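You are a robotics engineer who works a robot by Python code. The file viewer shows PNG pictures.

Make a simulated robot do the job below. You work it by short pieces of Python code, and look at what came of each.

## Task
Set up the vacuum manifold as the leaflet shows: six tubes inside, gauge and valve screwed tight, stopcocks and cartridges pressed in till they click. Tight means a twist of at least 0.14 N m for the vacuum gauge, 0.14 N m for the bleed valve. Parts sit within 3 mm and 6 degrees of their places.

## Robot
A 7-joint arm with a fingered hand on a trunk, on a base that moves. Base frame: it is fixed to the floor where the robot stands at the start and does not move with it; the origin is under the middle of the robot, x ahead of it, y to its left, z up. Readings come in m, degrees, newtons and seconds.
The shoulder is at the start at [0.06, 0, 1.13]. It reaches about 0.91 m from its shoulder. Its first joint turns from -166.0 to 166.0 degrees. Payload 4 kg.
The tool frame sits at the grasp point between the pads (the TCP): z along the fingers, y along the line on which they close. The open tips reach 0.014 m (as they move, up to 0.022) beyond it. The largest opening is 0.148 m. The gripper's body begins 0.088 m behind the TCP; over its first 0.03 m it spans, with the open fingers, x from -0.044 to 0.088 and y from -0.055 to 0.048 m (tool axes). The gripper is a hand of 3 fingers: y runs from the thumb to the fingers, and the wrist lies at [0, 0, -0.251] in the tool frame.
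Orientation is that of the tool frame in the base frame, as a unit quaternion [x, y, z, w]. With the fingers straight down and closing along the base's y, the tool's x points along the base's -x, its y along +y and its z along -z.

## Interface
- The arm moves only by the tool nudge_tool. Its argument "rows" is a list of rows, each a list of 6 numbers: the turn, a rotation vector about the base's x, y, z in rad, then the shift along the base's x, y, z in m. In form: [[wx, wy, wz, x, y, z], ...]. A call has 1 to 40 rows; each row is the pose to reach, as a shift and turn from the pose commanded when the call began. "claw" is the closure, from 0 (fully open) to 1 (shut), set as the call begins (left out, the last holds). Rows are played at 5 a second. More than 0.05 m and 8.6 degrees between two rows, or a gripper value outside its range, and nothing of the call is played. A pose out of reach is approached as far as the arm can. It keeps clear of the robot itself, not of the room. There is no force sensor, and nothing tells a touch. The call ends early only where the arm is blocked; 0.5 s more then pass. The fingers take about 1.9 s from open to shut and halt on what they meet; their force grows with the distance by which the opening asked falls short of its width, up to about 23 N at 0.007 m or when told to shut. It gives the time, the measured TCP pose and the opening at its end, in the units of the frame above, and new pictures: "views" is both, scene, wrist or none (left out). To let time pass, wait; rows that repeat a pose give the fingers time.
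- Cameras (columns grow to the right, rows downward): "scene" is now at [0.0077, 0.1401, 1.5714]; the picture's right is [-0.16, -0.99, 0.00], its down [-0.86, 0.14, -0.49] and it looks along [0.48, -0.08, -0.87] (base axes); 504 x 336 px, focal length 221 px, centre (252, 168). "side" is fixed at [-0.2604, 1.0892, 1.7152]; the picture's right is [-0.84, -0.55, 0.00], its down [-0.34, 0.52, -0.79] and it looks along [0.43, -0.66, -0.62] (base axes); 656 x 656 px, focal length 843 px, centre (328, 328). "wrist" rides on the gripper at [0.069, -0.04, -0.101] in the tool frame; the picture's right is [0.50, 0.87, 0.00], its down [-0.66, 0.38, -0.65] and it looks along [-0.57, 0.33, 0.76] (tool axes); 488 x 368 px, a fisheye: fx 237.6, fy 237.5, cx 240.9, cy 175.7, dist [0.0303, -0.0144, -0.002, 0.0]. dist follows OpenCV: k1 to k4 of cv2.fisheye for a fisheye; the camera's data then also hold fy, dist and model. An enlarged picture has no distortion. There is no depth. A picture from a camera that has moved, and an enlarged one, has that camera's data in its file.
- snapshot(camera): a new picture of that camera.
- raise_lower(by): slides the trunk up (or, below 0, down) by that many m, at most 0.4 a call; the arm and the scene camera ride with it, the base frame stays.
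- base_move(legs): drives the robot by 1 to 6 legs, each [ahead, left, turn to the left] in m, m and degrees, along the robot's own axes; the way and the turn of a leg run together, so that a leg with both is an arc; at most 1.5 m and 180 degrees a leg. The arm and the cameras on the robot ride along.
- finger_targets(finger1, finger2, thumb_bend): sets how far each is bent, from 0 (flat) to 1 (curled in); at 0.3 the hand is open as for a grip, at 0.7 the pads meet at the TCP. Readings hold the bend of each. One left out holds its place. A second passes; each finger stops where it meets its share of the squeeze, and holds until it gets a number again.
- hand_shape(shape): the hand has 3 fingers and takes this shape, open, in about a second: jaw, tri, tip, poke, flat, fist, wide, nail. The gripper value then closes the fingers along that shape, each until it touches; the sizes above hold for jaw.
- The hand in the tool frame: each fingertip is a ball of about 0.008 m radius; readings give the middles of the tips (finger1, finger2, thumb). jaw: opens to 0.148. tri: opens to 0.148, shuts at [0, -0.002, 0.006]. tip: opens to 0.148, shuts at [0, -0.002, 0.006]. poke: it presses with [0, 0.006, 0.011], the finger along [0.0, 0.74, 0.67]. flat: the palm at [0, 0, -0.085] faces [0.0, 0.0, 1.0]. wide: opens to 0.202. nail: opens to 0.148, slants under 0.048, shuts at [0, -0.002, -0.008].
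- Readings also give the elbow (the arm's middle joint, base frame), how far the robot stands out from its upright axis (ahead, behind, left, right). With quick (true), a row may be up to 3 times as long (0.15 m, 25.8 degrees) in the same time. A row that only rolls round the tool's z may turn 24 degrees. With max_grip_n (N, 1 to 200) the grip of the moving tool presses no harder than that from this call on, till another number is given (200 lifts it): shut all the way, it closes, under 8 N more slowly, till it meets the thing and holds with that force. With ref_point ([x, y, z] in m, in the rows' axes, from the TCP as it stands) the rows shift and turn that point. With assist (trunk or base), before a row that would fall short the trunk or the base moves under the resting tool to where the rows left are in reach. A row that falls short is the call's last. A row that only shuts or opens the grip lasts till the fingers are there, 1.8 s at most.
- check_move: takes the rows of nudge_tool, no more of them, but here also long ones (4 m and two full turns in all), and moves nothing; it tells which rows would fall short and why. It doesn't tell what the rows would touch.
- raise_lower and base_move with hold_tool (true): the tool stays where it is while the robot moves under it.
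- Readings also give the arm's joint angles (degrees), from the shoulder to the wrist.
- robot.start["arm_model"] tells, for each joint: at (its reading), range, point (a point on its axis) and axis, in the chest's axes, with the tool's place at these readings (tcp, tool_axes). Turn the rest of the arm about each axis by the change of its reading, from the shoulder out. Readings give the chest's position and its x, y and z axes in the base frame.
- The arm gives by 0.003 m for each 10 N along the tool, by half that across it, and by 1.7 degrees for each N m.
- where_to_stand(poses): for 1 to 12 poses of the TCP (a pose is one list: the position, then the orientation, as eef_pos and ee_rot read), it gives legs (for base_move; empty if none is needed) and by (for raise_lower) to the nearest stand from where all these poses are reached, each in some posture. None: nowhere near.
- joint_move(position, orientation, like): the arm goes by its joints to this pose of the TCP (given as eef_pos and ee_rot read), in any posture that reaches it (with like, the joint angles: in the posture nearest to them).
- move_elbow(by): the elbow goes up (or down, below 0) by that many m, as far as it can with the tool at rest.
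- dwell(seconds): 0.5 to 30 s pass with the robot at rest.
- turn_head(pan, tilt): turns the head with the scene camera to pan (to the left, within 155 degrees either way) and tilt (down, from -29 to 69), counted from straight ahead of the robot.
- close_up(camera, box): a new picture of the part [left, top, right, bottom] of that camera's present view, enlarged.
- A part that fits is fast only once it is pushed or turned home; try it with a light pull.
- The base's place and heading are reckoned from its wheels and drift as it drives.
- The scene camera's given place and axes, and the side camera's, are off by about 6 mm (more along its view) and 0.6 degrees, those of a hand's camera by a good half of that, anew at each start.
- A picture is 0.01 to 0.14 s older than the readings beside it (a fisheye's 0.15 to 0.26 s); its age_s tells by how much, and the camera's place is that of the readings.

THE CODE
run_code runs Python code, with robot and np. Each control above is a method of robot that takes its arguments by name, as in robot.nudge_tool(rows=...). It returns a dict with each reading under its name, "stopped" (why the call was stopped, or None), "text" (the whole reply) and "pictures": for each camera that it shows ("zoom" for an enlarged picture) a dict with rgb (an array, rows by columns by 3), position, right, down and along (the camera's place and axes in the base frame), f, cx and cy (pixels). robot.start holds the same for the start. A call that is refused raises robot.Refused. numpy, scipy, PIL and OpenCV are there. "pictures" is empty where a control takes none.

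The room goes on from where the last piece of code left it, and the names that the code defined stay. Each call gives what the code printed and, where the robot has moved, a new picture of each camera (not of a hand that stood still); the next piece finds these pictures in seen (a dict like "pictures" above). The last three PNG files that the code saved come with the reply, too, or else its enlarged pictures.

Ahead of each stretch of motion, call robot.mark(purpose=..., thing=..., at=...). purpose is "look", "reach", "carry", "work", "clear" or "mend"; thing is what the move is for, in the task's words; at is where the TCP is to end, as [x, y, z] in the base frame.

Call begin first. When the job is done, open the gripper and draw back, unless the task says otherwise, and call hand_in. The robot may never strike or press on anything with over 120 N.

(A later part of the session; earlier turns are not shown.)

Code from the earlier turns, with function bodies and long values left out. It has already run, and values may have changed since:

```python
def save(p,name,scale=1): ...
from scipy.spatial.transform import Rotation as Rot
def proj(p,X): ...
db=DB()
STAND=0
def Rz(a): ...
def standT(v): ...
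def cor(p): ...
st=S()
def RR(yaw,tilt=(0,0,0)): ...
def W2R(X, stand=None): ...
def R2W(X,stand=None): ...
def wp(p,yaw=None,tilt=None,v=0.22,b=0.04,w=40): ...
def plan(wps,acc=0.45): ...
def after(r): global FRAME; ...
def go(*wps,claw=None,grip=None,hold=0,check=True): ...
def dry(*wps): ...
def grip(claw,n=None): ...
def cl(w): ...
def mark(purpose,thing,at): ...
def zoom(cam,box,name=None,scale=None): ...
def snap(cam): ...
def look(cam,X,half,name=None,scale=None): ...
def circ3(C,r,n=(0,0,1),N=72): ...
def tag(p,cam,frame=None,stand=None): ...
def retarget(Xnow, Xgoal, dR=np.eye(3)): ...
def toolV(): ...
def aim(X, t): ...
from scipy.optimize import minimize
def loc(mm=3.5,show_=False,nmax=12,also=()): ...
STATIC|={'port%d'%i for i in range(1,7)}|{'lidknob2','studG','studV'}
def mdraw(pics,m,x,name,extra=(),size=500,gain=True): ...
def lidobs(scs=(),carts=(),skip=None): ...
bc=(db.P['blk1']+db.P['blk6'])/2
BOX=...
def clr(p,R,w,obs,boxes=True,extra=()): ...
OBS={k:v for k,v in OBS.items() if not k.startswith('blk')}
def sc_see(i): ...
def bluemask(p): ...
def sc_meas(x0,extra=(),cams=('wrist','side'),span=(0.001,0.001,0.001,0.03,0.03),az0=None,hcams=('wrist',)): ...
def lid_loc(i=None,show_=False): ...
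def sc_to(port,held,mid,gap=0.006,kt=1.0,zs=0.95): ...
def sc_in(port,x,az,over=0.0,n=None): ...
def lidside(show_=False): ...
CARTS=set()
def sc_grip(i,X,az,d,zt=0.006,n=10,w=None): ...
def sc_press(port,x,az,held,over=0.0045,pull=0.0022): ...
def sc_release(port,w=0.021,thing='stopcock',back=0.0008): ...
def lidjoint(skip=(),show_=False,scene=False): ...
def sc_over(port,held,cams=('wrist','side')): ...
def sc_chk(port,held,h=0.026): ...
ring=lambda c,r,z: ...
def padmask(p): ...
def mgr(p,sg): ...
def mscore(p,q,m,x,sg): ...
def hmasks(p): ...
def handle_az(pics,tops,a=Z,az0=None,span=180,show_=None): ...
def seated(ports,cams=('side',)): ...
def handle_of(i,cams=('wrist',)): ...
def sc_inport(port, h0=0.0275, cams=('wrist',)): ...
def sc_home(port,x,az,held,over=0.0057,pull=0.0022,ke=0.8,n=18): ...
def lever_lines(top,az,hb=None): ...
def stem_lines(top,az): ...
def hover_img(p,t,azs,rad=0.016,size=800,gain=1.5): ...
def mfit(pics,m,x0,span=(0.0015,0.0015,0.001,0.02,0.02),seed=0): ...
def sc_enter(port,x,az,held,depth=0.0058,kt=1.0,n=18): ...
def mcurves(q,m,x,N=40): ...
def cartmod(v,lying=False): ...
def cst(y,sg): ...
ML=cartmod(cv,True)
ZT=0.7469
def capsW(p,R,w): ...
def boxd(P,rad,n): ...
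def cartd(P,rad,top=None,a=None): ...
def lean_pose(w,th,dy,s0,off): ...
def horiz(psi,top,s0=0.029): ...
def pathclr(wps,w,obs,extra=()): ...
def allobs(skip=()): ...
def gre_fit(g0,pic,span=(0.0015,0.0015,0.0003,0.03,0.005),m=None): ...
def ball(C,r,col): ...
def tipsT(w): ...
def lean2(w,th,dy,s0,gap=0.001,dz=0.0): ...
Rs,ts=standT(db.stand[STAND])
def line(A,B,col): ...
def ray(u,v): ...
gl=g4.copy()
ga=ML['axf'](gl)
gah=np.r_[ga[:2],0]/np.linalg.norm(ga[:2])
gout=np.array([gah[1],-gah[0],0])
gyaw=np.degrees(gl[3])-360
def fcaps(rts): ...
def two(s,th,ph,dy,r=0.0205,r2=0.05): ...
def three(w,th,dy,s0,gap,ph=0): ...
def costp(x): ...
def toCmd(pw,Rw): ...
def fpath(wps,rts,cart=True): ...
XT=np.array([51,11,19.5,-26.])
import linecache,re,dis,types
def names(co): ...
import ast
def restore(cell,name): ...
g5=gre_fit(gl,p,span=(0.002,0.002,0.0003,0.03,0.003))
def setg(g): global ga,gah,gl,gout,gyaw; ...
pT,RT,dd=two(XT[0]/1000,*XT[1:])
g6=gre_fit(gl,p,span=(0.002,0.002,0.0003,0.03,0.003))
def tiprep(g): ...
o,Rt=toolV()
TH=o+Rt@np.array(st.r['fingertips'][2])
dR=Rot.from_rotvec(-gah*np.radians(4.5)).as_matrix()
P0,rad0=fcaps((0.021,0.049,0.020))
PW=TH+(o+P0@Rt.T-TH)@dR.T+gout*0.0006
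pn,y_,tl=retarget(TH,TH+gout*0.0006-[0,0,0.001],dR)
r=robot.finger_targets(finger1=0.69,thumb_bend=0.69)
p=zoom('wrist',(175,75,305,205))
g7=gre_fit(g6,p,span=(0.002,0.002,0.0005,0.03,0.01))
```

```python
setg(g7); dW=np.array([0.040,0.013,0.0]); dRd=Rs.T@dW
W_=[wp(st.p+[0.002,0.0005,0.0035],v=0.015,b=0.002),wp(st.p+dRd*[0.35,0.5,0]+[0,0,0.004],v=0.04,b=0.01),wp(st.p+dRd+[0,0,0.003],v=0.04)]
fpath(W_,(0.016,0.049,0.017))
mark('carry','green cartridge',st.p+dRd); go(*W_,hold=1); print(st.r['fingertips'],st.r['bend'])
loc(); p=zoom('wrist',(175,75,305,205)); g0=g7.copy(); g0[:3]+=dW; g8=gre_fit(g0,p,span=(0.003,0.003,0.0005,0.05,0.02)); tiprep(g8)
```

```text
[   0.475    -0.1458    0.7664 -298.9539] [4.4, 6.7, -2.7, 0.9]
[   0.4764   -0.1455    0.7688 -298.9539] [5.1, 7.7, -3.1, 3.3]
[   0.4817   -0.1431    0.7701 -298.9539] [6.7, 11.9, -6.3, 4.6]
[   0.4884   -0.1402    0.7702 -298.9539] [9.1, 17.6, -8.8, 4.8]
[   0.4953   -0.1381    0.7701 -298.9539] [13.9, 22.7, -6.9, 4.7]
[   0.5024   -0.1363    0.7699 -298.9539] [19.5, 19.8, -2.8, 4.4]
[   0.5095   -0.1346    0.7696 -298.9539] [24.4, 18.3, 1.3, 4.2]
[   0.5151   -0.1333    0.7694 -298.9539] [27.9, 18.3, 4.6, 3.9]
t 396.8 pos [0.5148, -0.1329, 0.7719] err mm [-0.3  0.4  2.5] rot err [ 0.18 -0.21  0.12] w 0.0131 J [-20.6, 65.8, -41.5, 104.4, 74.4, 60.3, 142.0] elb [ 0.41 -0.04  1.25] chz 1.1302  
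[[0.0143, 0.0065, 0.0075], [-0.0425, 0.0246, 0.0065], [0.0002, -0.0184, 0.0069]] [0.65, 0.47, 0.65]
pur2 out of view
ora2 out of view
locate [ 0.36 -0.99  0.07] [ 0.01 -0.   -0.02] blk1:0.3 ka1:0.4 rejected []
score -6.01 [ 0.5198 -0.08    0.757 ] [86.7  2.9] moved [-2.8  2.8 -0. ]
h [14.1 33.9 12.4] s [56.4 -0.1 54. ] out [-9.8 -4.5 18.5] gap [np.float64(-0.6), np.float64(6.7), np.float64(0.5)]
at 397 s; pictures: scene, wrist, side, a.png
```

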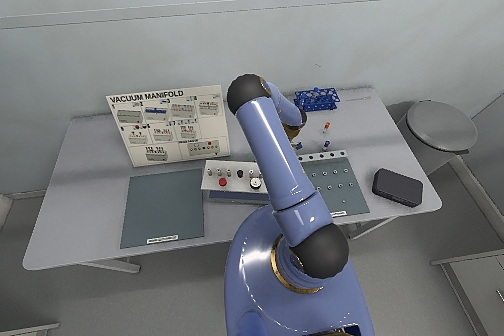

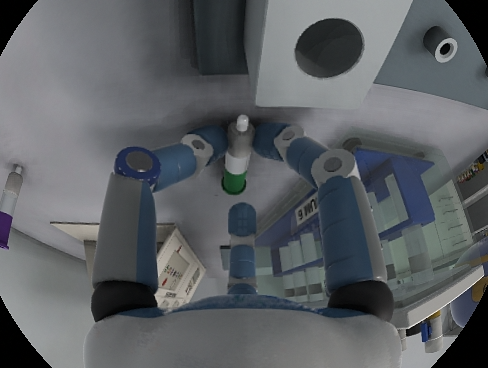

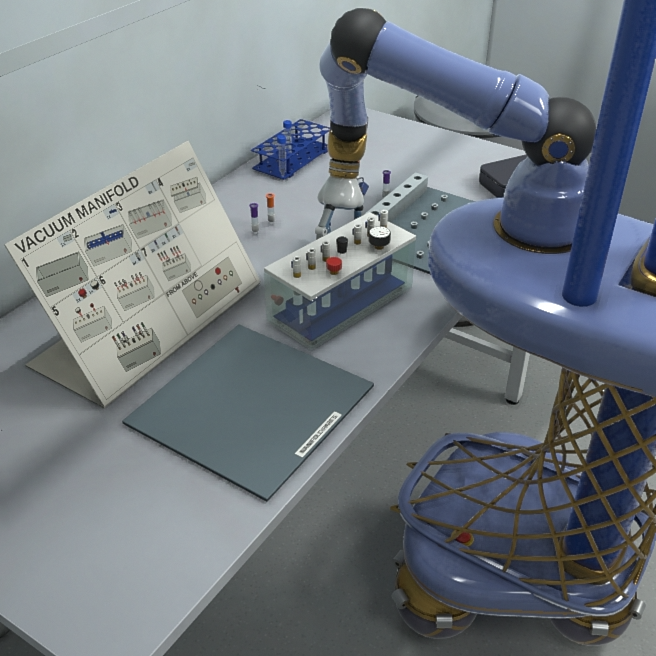

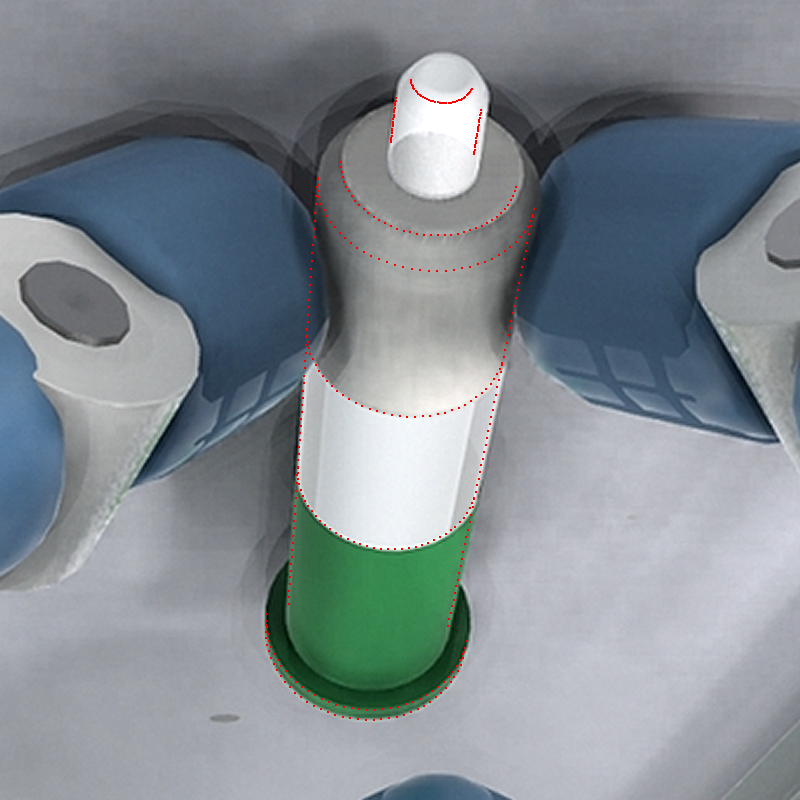

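```python
g8[2]=0.7568; g8[4]=np.radians(1.85); setg(g8); S0=0.027
def level(s0=None,z=0.7660):
    R=RR(gyaw,(0,0,0)); C=gl[:3]-ga*(s0 or S0); p=C-R@[0,-0.0045,0]; p[2]=z; return p,R
pL,RL=level(); P0,rad0=fcaps([0.025]*3); PW=pL+P0@RL.T; print(pL,boxd(PW,rad0,'chamber'),boxd(PW,rad0,'block'),cartd(PW,rad0))
c_=toCmd(pL+[0,0,0.02],RL)
W_=[wp(st.p+[0,0,0.001],v=0.004,b=0.0003),wp(st.p+[0,0.002,0.022],v=0.06,b=0.008),wp(*c_,v=0.08,w=35)]; fpath(W_,[0.025]*3)
mark('reach','green cartridge',W2R(pL)); go(*W_,claw=cl(0.034),grip=200,hold=2); print(st.r['fingertips'],st.r['bend'])
loc(); p=zoom('wrist',(175,60,325,210)); g9=gre_fit(gl,p,span=(0.003,0.002,0.0003,0.05,0.003)); tiprep(g9)
```

```text
[ 0.5138 -0.1067  0.766 ] 0.01140289570386423 0.033589631052920066 -0.001492991236950807
[   0.5151   -0.1333    0.7694 -298.9539] [25.9, 16.4, 0.1, 2.0]
[   0.5151   -0.1333    0.7703 -298.9539] [25.9, 16.7, 1.0, 2.9]
[   0.5151   -0.1324    0.7796 -298.9539] [25.3, 22.3, 8.4, 12.2]
[   0.515    -0.1304    0.7881 -297.5593] [24.5, 29.0, 14.0, 21.2]
[   0.5145   -0.1266    0.7898 -293.2907] [23.9, 32.0, 16.3, 24.2]
[   0.5139   -0.1219    0.789  -287.7307] [23.7, 34.6, 15.7, 24.9]
[   0.5133   -0.1175    0.7878 -282.4007] [22.7, 37.4, 13.5, 24.7]
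[   0.5128   -0.1137    0.7869 -277.8499] [16.5, 40.4, 11.4, 24.5]
[   0.5124   -0.1113    0.7862 -275.0086] [12.8, 42.6, 10.5, 24.6]
[   0.5123   -0.1104    0.786  -273.8738] [11.4, 43.6, 10.2, 24.6]
t 399.4 pos [0.511, -0.111, 0.785] err mm [-1.3 -0.6 -1. ] rot err [ 0.4  -0.09  0.06] w 0.0324 J [-39.7, 60.9, -46.2, 114.0, 73.0, 41.7, 128.5] elb [0.35 0.05 1.27] chz 1.13  
[[0.022, 0.0128, 0.0058], [-0.0228, 0.0124, 0.0057], [-0.0004, -0.0252, 0.0059]] [0.6, 0.6, 0.62]
locate [0.36 0.31 0.03] [-0.    0.01 -0.01] ka1:0.3 kb1:0.3 rejected []
score -6.50 [ 0.5202 -0.083   0.7569] [86.7  1.8] moved [ 0.3 -2.9  0.1]
h [32.6 33.  32.7] s [45.6  0.8 23.3] out [-18.5 -18.1  19.5] gap [np.float64(14.8), np.float64(11.8), np.float64(15.0)]
at 399 s; pictures: scene, wrist, side, a.png
```

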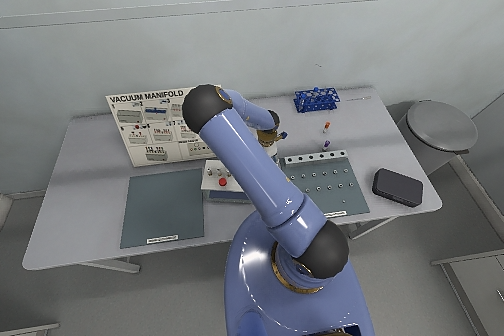

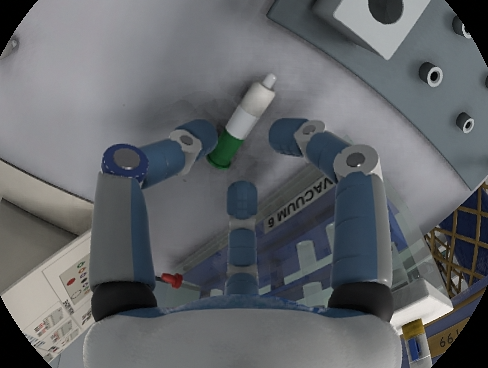

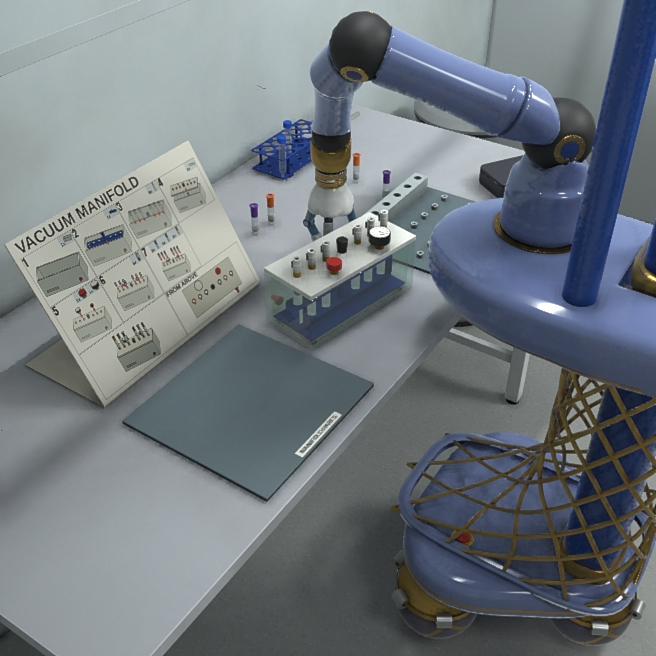

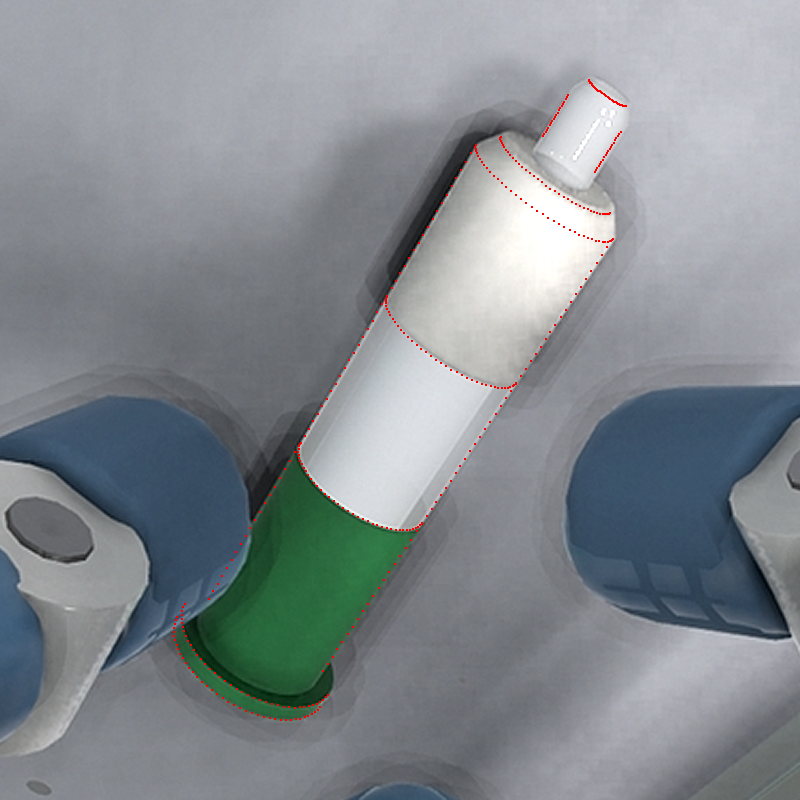

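```python
setg(g9)
def obsd(P,rad,obs):
    out={}
    for n,(X,r) in obs.items():
        dr=np.hypot(P[:,0]-X[0],P[:,1]-X[1])-r; dz=P[:,2]-X[2]; out[n]=(np.where((dr<0)&(dz<0),np.maximum(dr,dz),np.hypot(np.maximum(dr,0),np.maximum(dz,0)))-rad).min()
    return out
BOX['lid']=(BOX['chamber'][0],BOX['chamber'][1],0.1355,0.0605,0.8789)
def lobs():
    O=lidobs(range(1,7),CARTS); Nn=-Rz(BOX['chamber'][1])[:,1]
    for i in range(1,7): O['h%d'%i]=(db.P['portB%d'%i]+Nn*0.011+[0,0,0.02],0.004)
    return O
def hz(psi,top,s0,roll=0,pitch=0):
    Zt=np.array([np.cos(np.radians(psi)),np.sin(np.radians(psi)),0]); Xt=np.array([0,0,-1.]); R=np.c_[Xt,np.cross(Zt,Xt),Zt]; return np.array(top)-[0,0,s0]-R@[0,-0.0045,0.0105],R
print(db.P['stud_G'],db.P['scT2'],CARTS)
for s0 in (0.024,0.027,0.031):
    for psi in (60,70,78,86,95,105,120):
        out=[]
        for rt in (0.018,0.025):
            p_,R_=hz(psi,db.P['scT2']+[0,0,0.062-0.002],s0); P0,rad0=fcaps([rt]*3); PW=p_+P0@R_.T; dd=obsd(PW,rad0,lobs()); dd['lid']=boxd(PW,rad0,'lid'); out.append([(k,round(float(dd[k])*1000,1)) for k in sorted(dd,key=dd.get)[:3]])
        print(s0,psi,*out)
```

```text
[ 0.3682 -0.0467  0.8788] [ 0.4015 -0.0719  0.905 ] set()
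0.024 60 [('gauge', 6.3), ('lid', 8.1), ('p2', 9.0)] [('gauge', 3.5), ('lid', 4.1), ('p2', 7.6)]
0.024 70 [('lid', 8.1), ('p2', 9.0), ('gauge', 9.8)] [('lid', 4.1), ('p2', 7.6), ('gauge', 7.7)]
0.024 78 [('p1', 7.6), ('lid', 8.1), ('p2', 9.0)] [('lid', 4.1), ('p2', 7.6), ('p1', 9.5)]
0.024 86 [('p1', 2.7), ('lid', 8.1), ('p2', 9.0)] [('lid', 4.1), ('p1', 4.8), ('p2', 7.6)]
0.024 95 [('p1', -2.8), ('lid', 8.1), ('p2', 9.0)] [('p1', -0.7), ('lid', 4.1), ('p2', 7.6)]
0.024 105 [('p1', -8.5), ('h1', 5.8), ('lid', 8.1)] [('p1', -6.7), ('lid', 4.1), ('h1', 7.0)]
0.024 120 [('p1', -8.5), ('h1', -2.2), ('lid', 8.1)] [('p1', -10.6), ('h1', -2.3), ('lid', 4.1)]
0.027 60 [('gauge', 4.0), ('lid', 5.1), ('p2', 7.0)] [('lid', 1.1), ('gauge', 1.7), ('p2', 5.5)]
0.027 70 [('lid', 5.1), ('p2', 7.0), ('gauge', 8.0)] [('lid', 1.1), ('p2', 5.5), ('gauge', 5.9)]
0.027 78 [('lid', 5.1), ('p2', 7.0), ('p1', 7.6)] [('lid', 1.1), ('p2', 5.5), ('gauge', 8.9)]
0.027 86 [('p1', 2.7), ('lid', 5.1), ('p2', 7.0)] [('lid', 1.1), ('p1', 4.8), ('p2', 5.5)]
0.027 95 [('p1', -2.8), ('lid', 5.1), ('p2', 7.0)] [('p1', -0.7), ('lid', 1.1), ('p2', 5.5)]
0.027 105 [('p1', -8.7), ('lid', 5.1), ('h1', 5.2)] [('p1', -6.7), ('lid', 1.1), ('p2', 5.5)]
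0.027 120 [('p1', -10.5), ('h1', -3.6), ('lid', 5.1)] [('p1', -13.6), ('h1', -2.7), ('lid', 1.1)]
0.031 60 [('lid', 1.1), ('gauge', 1.6), ('p2', 4.3)] [('lid', -2.9), ('gauge', -0.3), ('p2', 2.9)]
0.031 70 [('lid', 1.1), ('p2', 4.3), ('gauge', 6.2)] [('lid', -2.9), ('p2', 2.9), ('gauge', 3.7)]
0.031 78 [('lid', 1.1), ('p2', 4.3), ('p1', 7.6)] [('lid', -2.9), ('p2', 2.9), ('gauge', 6.5)]
0.031 86 [('lid', 1.1), ('p1', 2.7), ('p2', 4.3)] [('lid', -2.9), ('p2', 2.9), ('p1', 4.8)]
0.031 95 [('p1', -2.8), ('lid', 1.1), ('p2', 4.3)] [('lid', -2.9), ('p1', -0.7), ('p2', 2.9)]
0.031 105 [('p1', -8.7), ('lid', 1.1), ('p2', 4.3)] [('p1', -6.7), ('lid', -2.9), ('p2', 2.9)]
0.031 120 [('p1', -13.8), ('h1', -4.6), ('lid', 1.1)] [('p1', -13.8), ('lid', -2.9), ('h1', -2.7)]
at 399 s; pictures: none, as the robot has not moved
```

```python
S0=0.0255; C=gl[:3]-ga*S0; o,Rt=toolV(); pn=aim(np.r_[C[:2],0.7657],[0,-0.0070,0]); print(pn-st.p)
go(wp(pn+[0,0,0.012],v=0.04,b=0.003),wp(pn,v=0.035)); print(st.r['fingertips']); grip(1.0,10); print(st.r['fingertips'],st.r['bend'])
loc(); p=zoom('wrist',(175,60,325,210)); g10=gre_fit(gl,p,span=(0.002,0.002,0.001,0.04,0.02)); tiprep(g10); o,Rt=toolV(); a_=ML['axf'](g10); print((Rt.T@(g10[:3]-a_*S0-o)*1000).round(1),(Rt.T@a_).round(3))
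```

```text
[-0.0013 -0.001  -0.0198]
t 400.2 pos [0.5096, -0.1099, 0.7674] err mm [-1.4  1.4  1.2] rot err [ 0.4  -0.09  0.06] w 0.0325 J [-38.2, 62.9, -43.9, 113.3, 75.4, 40.1, 126.8] elb [0.36 0.05 1.26] chz 1.13  
[[0.022, 0.0128, 0.0058], [-0.0218, 0.013, 0.0055], [-0.0004, -0.0252, 0.0059]]
t 401.3 pos [0.5097, -0.1099, 0.7679] err mm [-1.3  1.4  1.7] rot err [ 0.32 -0.17 -0.1 ] w 0.0149 J [-38.3, 62.8, -44.0, 113.3, 75.4, 40.0, 126.8] elb [0.36 0.05 1.26] chz 1.13  
[[0.0112, 0.006, 0.0073], [-0.0148, 0.0085, 0.0061], [0.0005, -0.0191, 0.0065]] [0.67, 0.65, 0.65]
locate [-0.22 -0.97 -0.19] [ 0.01  0.   -0.01] ka1:0.1 rejected []
score -5.59 [ 0.5176 -0.0816  0.757 ] [86.8  2.5] moved [-2.6  1.3  0.1]
h [12.7 14.1 13.7] s [36.5 10.4 25.8] out [-10.5 -13.   14.6] gap [np.float64(-4.1), np.float64(-1.7), np.float64(-0.2)]
[ 0.1 -4.6 11.1] [-0.999  0.002 -0.036]
at 401 s; pictures: scene, wrist, side, a.png
```

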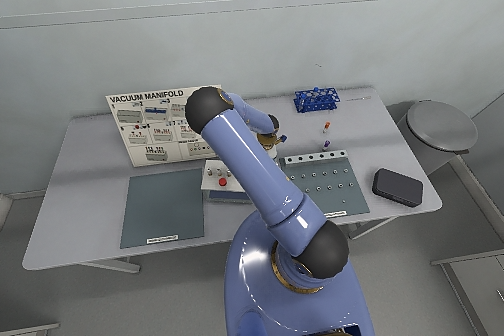

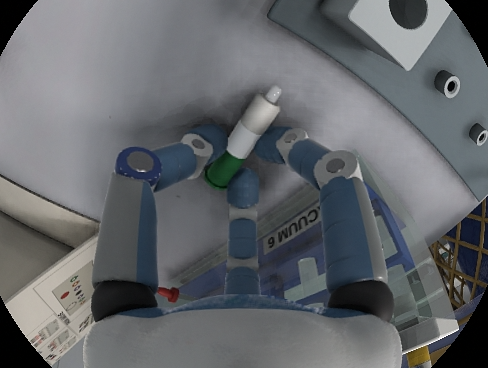

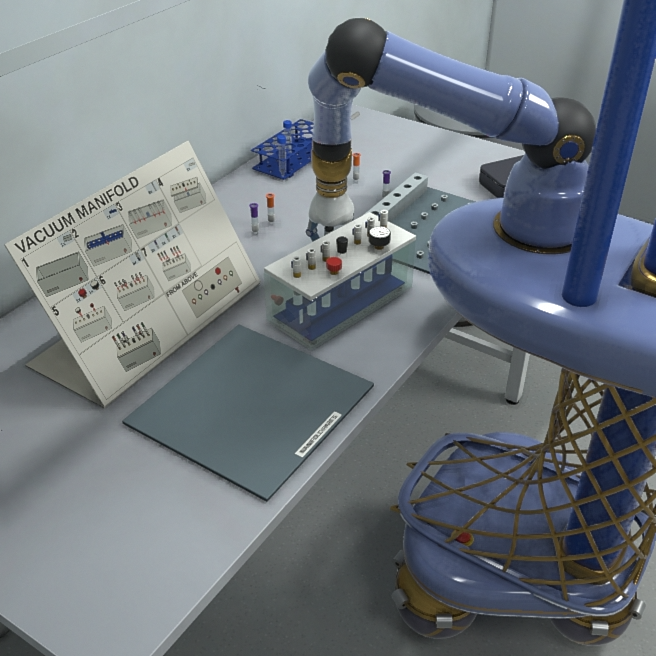

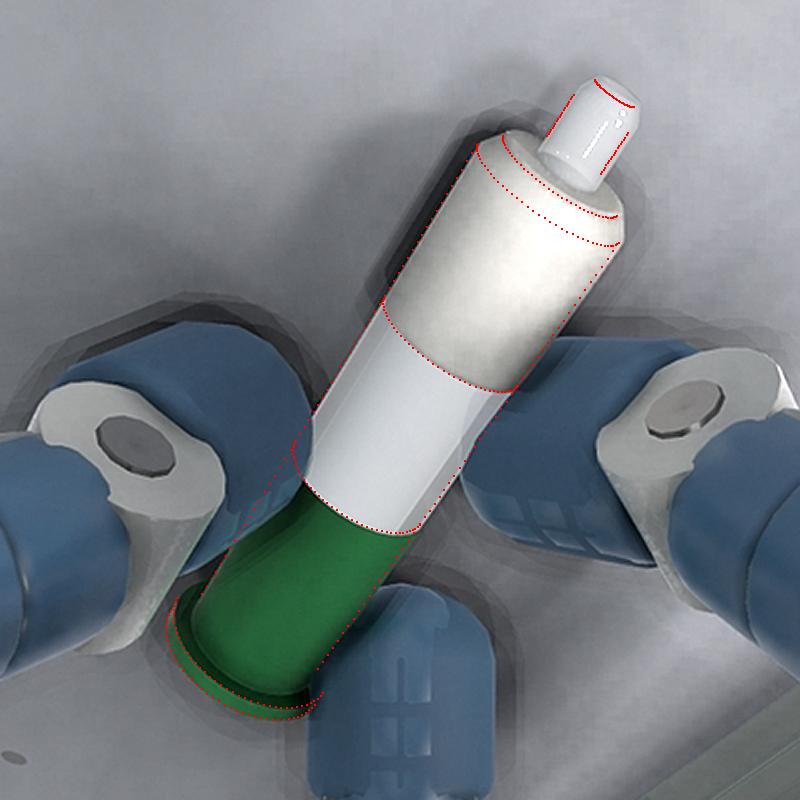

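```python
for n_ in ('gre2','gre2L'): STATIC.discard(n_); OBS.pop(n_,None)
print(sorted(STATIC),list(OBS))
PSI=74; pH,RH=hz(PSI,db.P['scT2']+[0,0,0.062+0.008+0.007],S0); cH=toCmd(pH,RH); print(cH)
mark('carry','green cartridge',cH[0]-[0,0,0.015]); go(wp(st.p+[0.001,0,0.008],v=0.03,b=0.003),wp(st.p+[0.002,0,0.04],v=0.1)); print(st.r['fingertips'])
loc(); o,Rt=toolV(); g0=np.r_[o+Rt@[-0.0255,-0.0046,0.0102],g10[3:]]; p=zoom('wrist',(175,60,325,210)); g11=gre_fit(g0,p,span=(0.001,0.001,0.002,0.03,0.03)); a_=ML['axf'](g11); held=dict(top=Rt.T@(g11[:3]-o),ax=Rt.T@a_); print(held)
```

```text
['blk1', 'blk2', 'blk3', 'blk4', 'blk5', 'blk6', 'gre1', 'ka1', 'ka2', 'ka4', 'ka6', 'kb1', 'kb2', 'kb3', 'kb4', 'kb5', 'kb6', 'ora1', 'ora2', 'pur1', 'pur2'] ['ka1', 'ka2', 'ka3', 'ka4', 'ka5', 'ka6', 'kb1', 'kb2', 'kb3', 'kb4', 'kb5', 'kb6', 'gre1', 'pur1', 'pur2', 'ora1', 'ora2']
(array([ 0.3931, -0.0832,  0.9565]), np.float64(-286.5953527964461), array([ 1.5054, -0.4486,  0.    ]))
t 402.6 pos [0.514, -0.1093, 0.8066] err mm [1.  2.  0.4] rot err [ 0.32 -0.17 -0.1 ] w 0.0129 J [-40.8, 58.1, -48.2, 114.7, 69.5, 43.0, 130.8] elb [0.34 0.05 1.29] chz 1.13  
[[0.0065, 0.0063, 0.0038], [-0.006, 0.0057, 0.0031], [-0.001, -0.015, 0.006]]
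locate [ 0.59 -0.76 -0.21] [ 0.02  0.01 -0.02] ka1:0.3 kb1:0.4 rejected []
score -4.40 [ 0.5228 -0.0818  0.7994] [83.2  5. ] moved [1.7 0.1 2.5]
{'top': array([-0.0258, -0.0063,  0.0077]), 'ax': array([-0.9951, -0.0596, -0.079 ])}
at 403 s; pictures: scene, wrist, side, a.png
```

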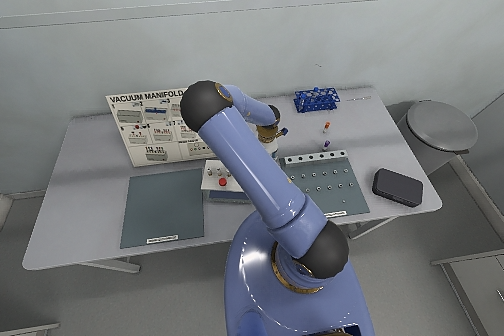

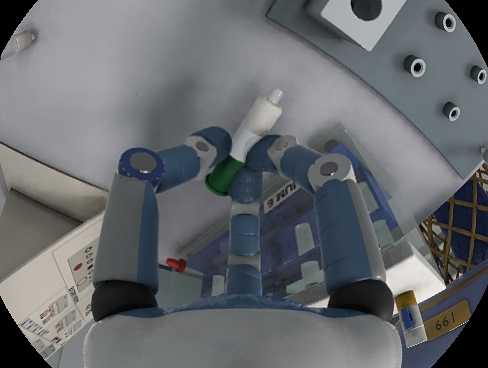

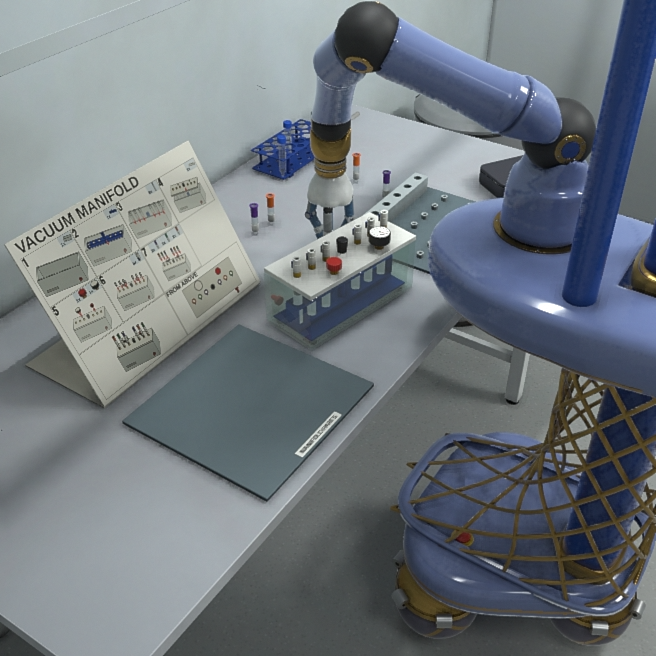

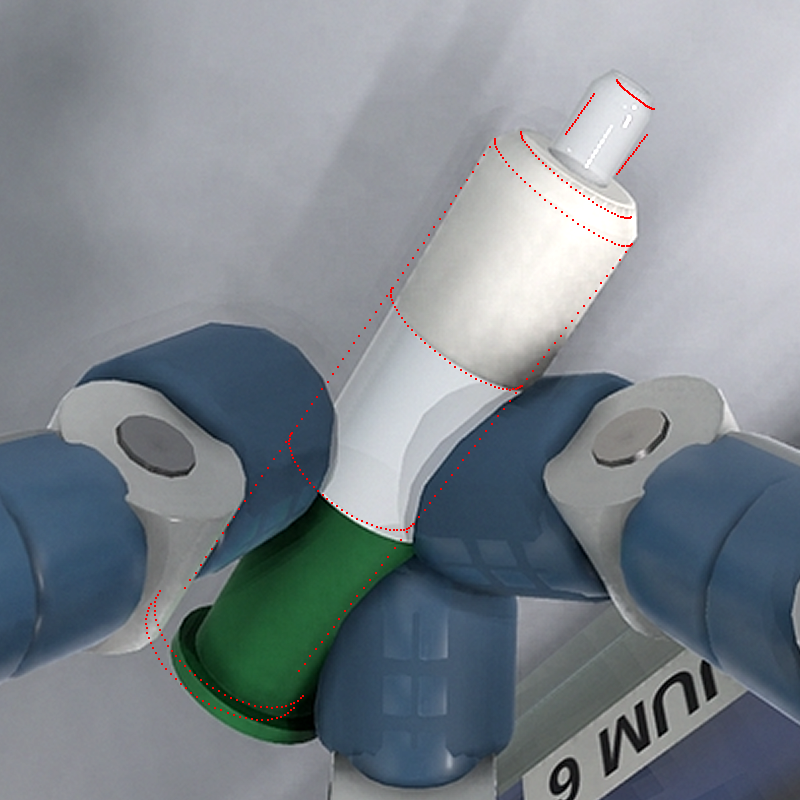

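```python
p=zoom('wrist',(185,75,305,205)); best_=[]
for dy_,dz_ in ((-0.0046,0.0102),(-0.003,0.013),(-0.002,0.016),(-0.002,0.008)):
    g0=np.r_[o+Rt@[-0.0255,dy_,dz_],g10[3:]]; g_=gre_fit(g0,p,span=(0.0015,0.0015,0.002,0.04,0.04)); best_.append((mscore(p,cor(p),dict(ML,mask=True),g_,1.2),g_))
g11=max(best_,key=lambda t:t[0])[1]; mdraw([p],ML,g11,'a.png',size=800); a_=ML['axf'](g11); held=dict(top=Rt.T@(g11[:3]-o),ax=Rt.T@a_); print(held,held['top']-held['ax']*S0)
look('side',o,40,'s.png',1.3)
```

```text
score -4.21 [ 0.523  -0.0822  0.7998] [83.2  4.5] moved [ 1.9 -0.3  2.9]
score -4.20 [ 0.5229 -0.082   0.8   ] [83.2  5.1] moved [ 3.3 -0.3  5.9]
score -3.80 [ 0.5203 -0.0783  0.7935] [84.9  1.7] moved [1.7 3.4 2.5]
score -4.19 [ 0.523  -0.0822  0.7995] [83.3  4.1] moved [ 4.4 -0.5  0.5]
{'top': array([-0.0255, -0.0063,  0.0071]), 'ax': array([-0.995 , -0.0596, -0.0808])} [-0.0001 -0.0048  0.0091]
at 403 s; pictures: a.png, s.png
```

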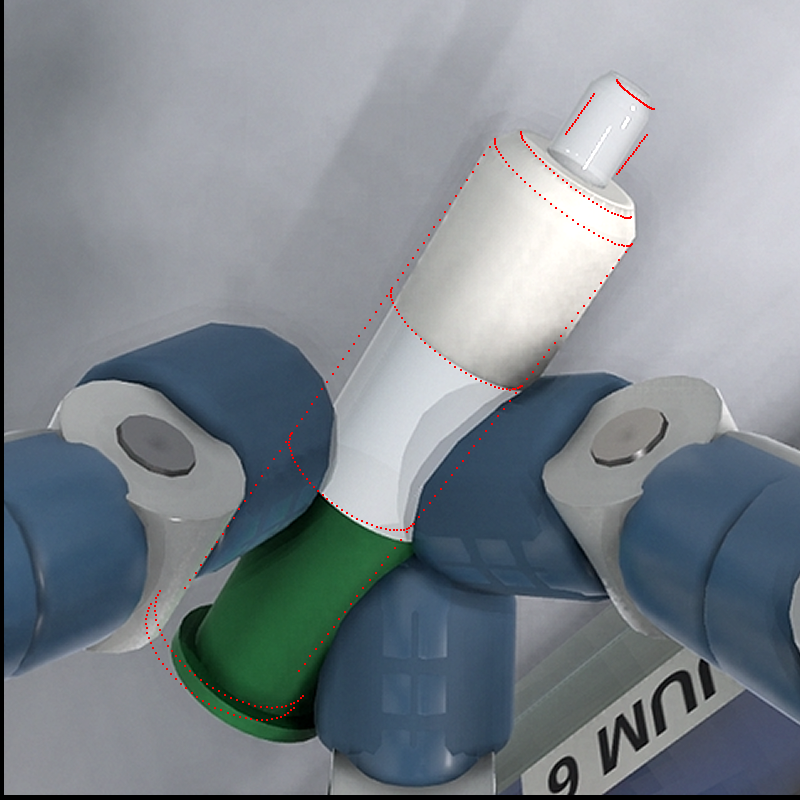

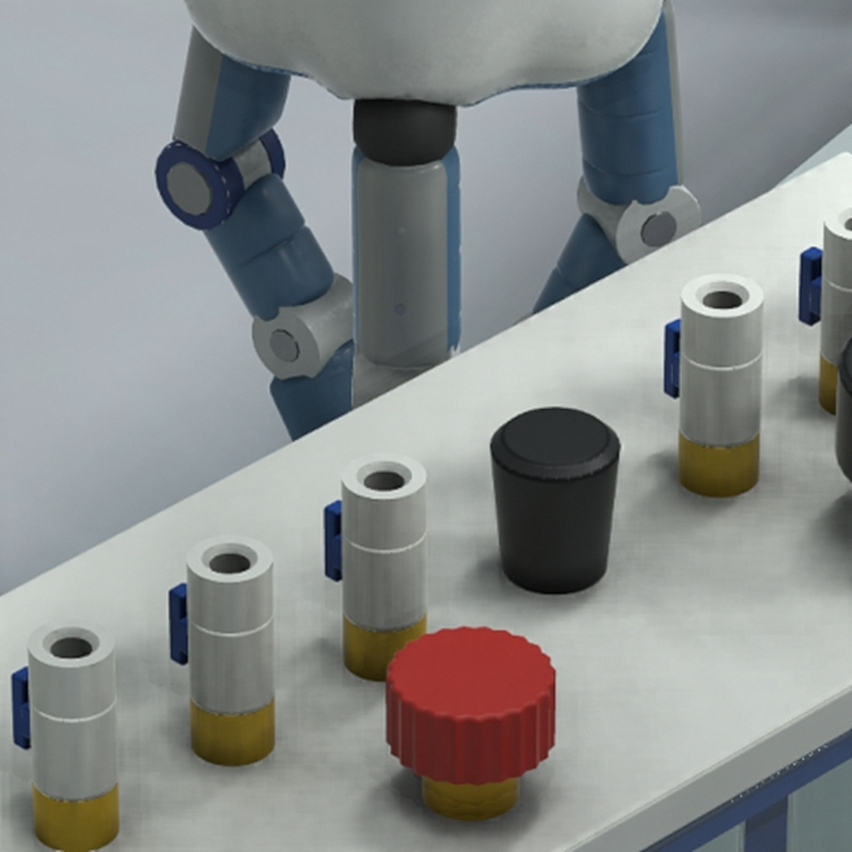

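```python
def broad(pics,m,g0,span,n=3000,keep=8):
    qs=[cor(p_) for p_ in pics]; span=np.array(span); rng=np.random.default_rng(1)
    f=lambda y,sg:-sum(mscore(p_,q_,m,g0+y*span,sg) for p_,q_ in zip(pics,qs))+0.005*(y**2).sum()
    Y_=sorted(rng.normal(size=(n,5)),key=lambda y:f(y,8.0))[:keep]; out=[]
    for y in Y_:
        for sg,stp in ((8.0,0.4),(4.0,0.25),(2.0,0.12),(1.2,0.06)): y=minimize(f,y,args=(sg,),method='Nelder-Mead',options=dict(initial_simplex=np.r_[[y],y+np.eye(5)*stp],maxfev=300)).x
        out.append((f(y,1.2),g0+y*span))
    out.sort(key=lambda t:t[0]); return out
MLm=dict(ML,mask=True)
out=broad([p],MLm,np.r_[o+Rt@[-0.0255,-0.002,0.010],g10[3],0.12],(0.003,0.003,0.005,0.08,0.15))
for sc_,g_ in out[:5]:
    a_=ML['axf'](g_); print(round(sc_,2),(Rt.T@(g_[:3]-a_*S0-o)*1000).round(1),(Rt.T@a_).round(3))
g11=out[0][1]; mdraw([p],ML,g11,'a.png',size=800)
```

```text
-4.28 [-0.1 -4.9  8.9] [-0.994 -0.061 -0.086]
-4.08 [-0.5 -2.1  9.7] [-0.96  -0.058 -0.273]
-4.08 [-0.5 -2.1  9.7] [-0.96  -0.058 -0.273]
-3.84 [-0.2 -4.5  9.4] [-0.939 -0.145 -0.313]
-3.82 [-1.8 -2.6 15.1] [-0.937 -0.16  -0.311]
at 403 s; pictures: a.png
```

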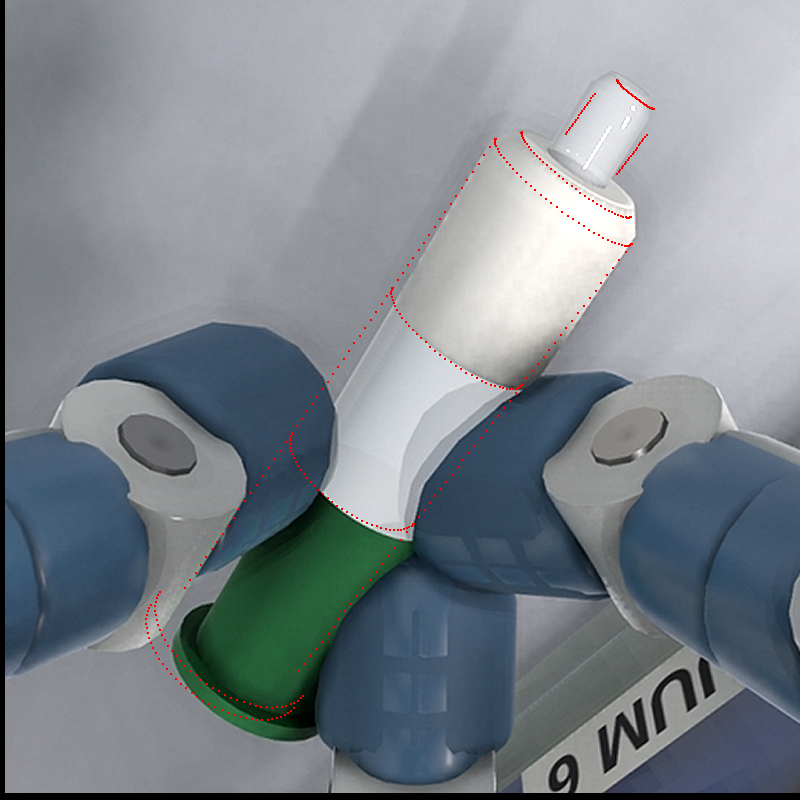

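```python
q=cor(p); A_=np.concatenate([c_[0] for c_ in mcurves(q,ML,g11)]); cc=(A_.max(0)+A_.min(0))/2; rd=(A_.max(0)-A_.min(0)).max()/2*1.25
px=lambda pts: np.array(pts)*(2*rd/800)+cc-rd
F_={'fl':px([(171,650),(180,683),(215,718),(255,737),(290,742)]),'g':px([(322,493),(345,515),(380,535),(408,542)]),'fr':px([(398,307),(420,340),(460,372),(500,389)]),'sil':px([(485,150),(440,229),(400,298),(200,635),(235,566),(634,245),(590,310),(548,373)]),'sh':px([(505,135)]),'tip':px([(617,72),(640,84),(602,72)])}
def ring(g,r_,s_):
    a=ML['axf'](g); return proj(q,circ3(g[:3]-a*s_,r_,a)) 
def dpoly(U_,pts):
    A0,B0=U_[:-1],U_[1:]; out_=[]
    for x_ in pts:
        t_=np.clip(((x_-A0)*(B0-A0)).sum(1)/np.maximum(((B0-A0)**2).sum(1),1e-9),0,1); out_.append(np.linalg.norm(A0+(B0-A0)*t_[:,None]-x_,axis=1).min())
    return out_
def resid(g):
    a=ML['axf'](g); r_=dpoly(ring(g,0.0095,0),F_['fl'])+dpoly(ring(g,0.0075,0.026),F_['g'])+dpoly(ring(g,0.0075,0.044),F_['fr'])+dpoly(ring(g,0.002,0.07),F_['tip'])
    for u_,v_ in F_['sil']:
        o_,d_=ray(q,u_,v_); n_=np.cross(d_,a); n_/=np.linalg.norm(n_); r_.append((abs((g[:3]-o_)@n_)-0.0075)*q['f']/0.13)
    return np.array(r_)
from scipy.optimize import least_squares
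for el in (0.0,0.15,0.3,-0.15):
    s_=least_squares(resid,np.r_[g11[:4],el],x_scale=[0.001,0.001,0.001,0.03,0.03]); g_=s_.x; a_=ML['axf'](g_); print(round(np.sqrt(np.mean(s_.fun**2)),2),(Rt.T@(g_[:3]-a_*S0-o)*1000).round(1),(Rt.T@a_).round(3))
    if el==0 or s_.cost<bc: bc=s_.cost; g12=g_
mdraw([p],ML,g12,'a.png',size=800)
```

```text
1.43 [ 0.8 -3.3  6.3] [-0.995  0.007 -0.102]
1.43 [ 0.8 -3.3  6.3] [-0.995  0.007 -0.102]
1.43 [ 0.8 -3.3  6.3] [-0.995  0.007 -0.102]
1.43 [ 0.8 -3.3  6.3] [-0.995  0.007 -0.102]
at 403 s; pictures: a.png
```

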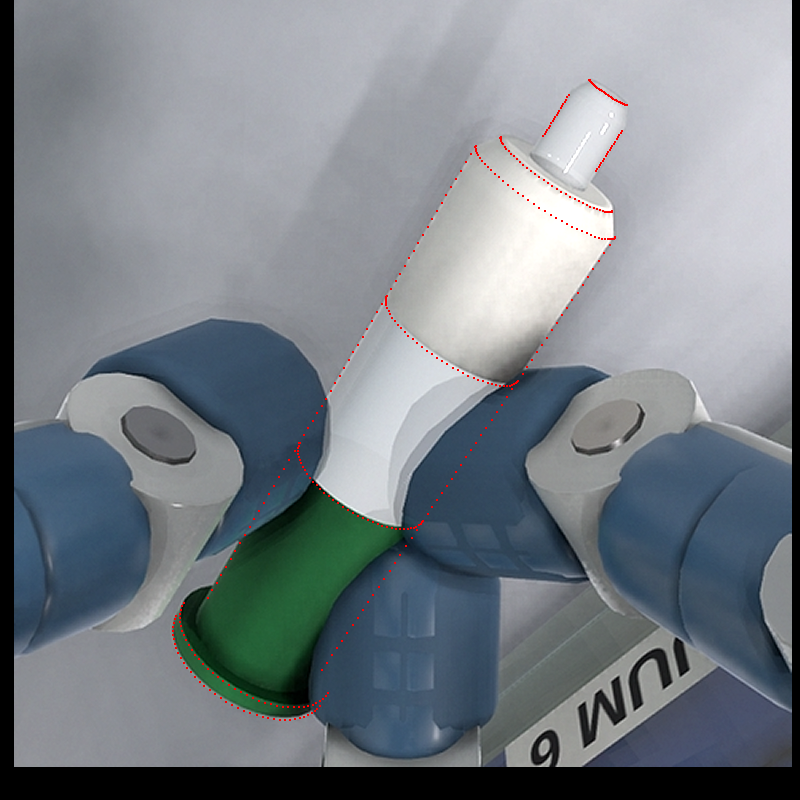

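```python
a_=ML['axf'](g12); held=dict(top=Rt.T@(g12[:3]-o),ax=Rt.T@a_); print(held)
def hzheld(psi,top,held):
    _,R=hz(psi,top,0); a=R@held['ax']; c=np.cross(a,[0,0,1.]); R=Rot.from_rotvec(c/np.linalg.norm(c)*np.arcsin(np.linalg.norm(c))).as_matrix()@R; return np.array(top)-R@held['top'],R
def fclr(wps,rts,held=None,skip=(),verbose=False):
    qs=plan(list(wps)); Q=np.r_[[np.r_[st.p,st.yaw,st.tilt]],qs]; Q=np.array([Q[i]+(Q[i+1]-Q[i])*s for i in range(len(qs)) for s in (0.5,1)]); Rs=standT(db.stand[STAND])[0]; P0,rad=fcaps(rts)
    P0=np.r_[P0,[[0,0,-0.2-0.03*i] for i in range(4)]]; rad=np.r_[rad,[0.05]*4]
    if held is not None: ss=np.r_[0,0.004,np.linspace(0.008,0.055,7),0.062,0.067]; P0=np.r_[P0,held['top']-np.outer(ss,held['ax'])]; rad=np.r_[rad,0.0095,0.0095,[0.0075]*7,0.003,0.003]
    O=dict(OBS); O.update(lobs()); O={k:v for k,v in O.items() if k not in skip}; worst={}
    for q_ in Q:
        P=R2W(q_[:3])+P0@(Rs@RR(q_[3],q_[4:])).T; dd=obsd(P,rad,O); dd.update({b:boxd(P,rad,b) for b in BOX}); dd['table']=(P[:,2]-rad).min()-ZT
        for k,v in dd.items():
            if v<worst.get(k,(9,))[0]: worst[k]=(v,q_[:3].round(3))
    print([(k,round(float(worst[k][0])*1000,1),list(worst[k][1])) for k in sorted(worst,key=lambda k:worst[k][0])[:5]].__str__().replace('np.float64',''))
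pH,RH=hzheld(PSI,db.P['scT2']+[0,0,0.070+0.007],held); cH=toCmd(pH,RH); print(cH)
W_=[wp([0.513,-0.112,0.90],(st.yaw*2+cH[1])/3,cH[2]*0.3,v=0.15,b=0.04),wp([0.475,-0.105,0.99],cH[1],cH[2]*0.8,v=0.15,b=0.04),wp(cH[0]+[0,0,0.03],cH[1],cH[2],v=0.15,b=0.015),wp(*cH,v=0.06)]
fclr(W_,(0.009,0.009,0.015),held); dry(*W_)
```

```text
{'top': array([-0.0246, -0.0031,  0.0037]), 'ax': array([-0.9947,  0.0071, -0.1024])}
(array([ 0.3955, -0.0794,  0.9579]), np.float64(-286.9842495041034), array([ 1.4072, -0.4188,  0.    ]))
[('p2', 7.0, [(0.395), (-0.079), (0.958)]), ('h2', 14.5, [(0.395), (-0.079), (0.958)]), ('p1', 18.6, [(0.395), (-0.079), (0.958)]), ('lid', 18.8, [(0.513), (-0.111), (0.81)]), ('chamber', 19.1, [(0.513), (-0.111), (0.81)])]
15 every row is in reach
fingertips at the last pose, as now bent (base frame): [[0.39, -0.074, 0.951], [0.39, -0.073, 0.964], [0.411, -0.077, 0.957]]
at 403 s; pictures: scene, wrist, side
```

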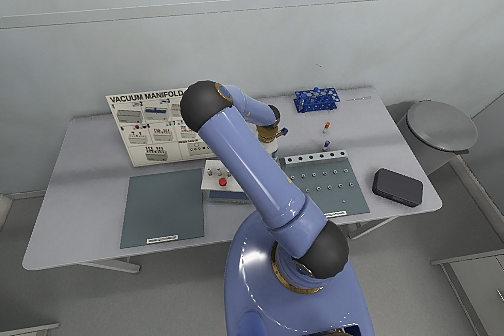

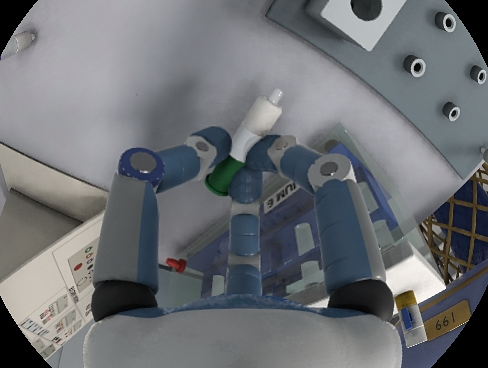

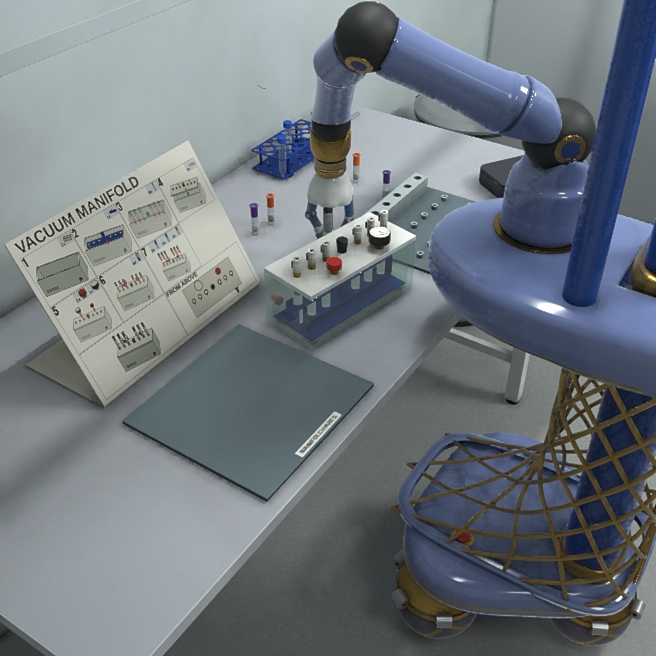

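```python
W_[-1]['p']=W_[-1]['p']+[0,0,0.002]
go(*W_,hold=2); print(st.r['fingertips'])
o,Rt=toolV(); Xc=o+Rt@held['top']; print(Xc,Rt@held['ax'])
save(snap('wrist'),'w.png',1.6); look('side',db.P['scT2']+[0,0,0.03],50,'s.png',1.3); look('scene',db.P['scT2']+[0,0,0.03],42,'c.png',1.8)
```

```text
t 406.0 pos [0.3944, -0.0792, 0.961] err mm [-1.1  0.2  1.1] rot err [ 0.4  -0.22  0.08] w 0.0129 J [20.5, 54.5, -19.9, 133.1, 72.6, 98.3, 80.0] elb [ 0.37 -0.24  1.3 ] chz 1.1291  
[[0.0054, 0.0054, 0.0042], [-0.0067, 0.0059, 0.0034], [-0.001, -0.015, 0.006]]
[ 0.4007 -0.0708  0.9851] [-0.0023 -0.0062  1.    ]
at 406 s; pictures: scene, wrist, side, w.png, s.png, c.png
```

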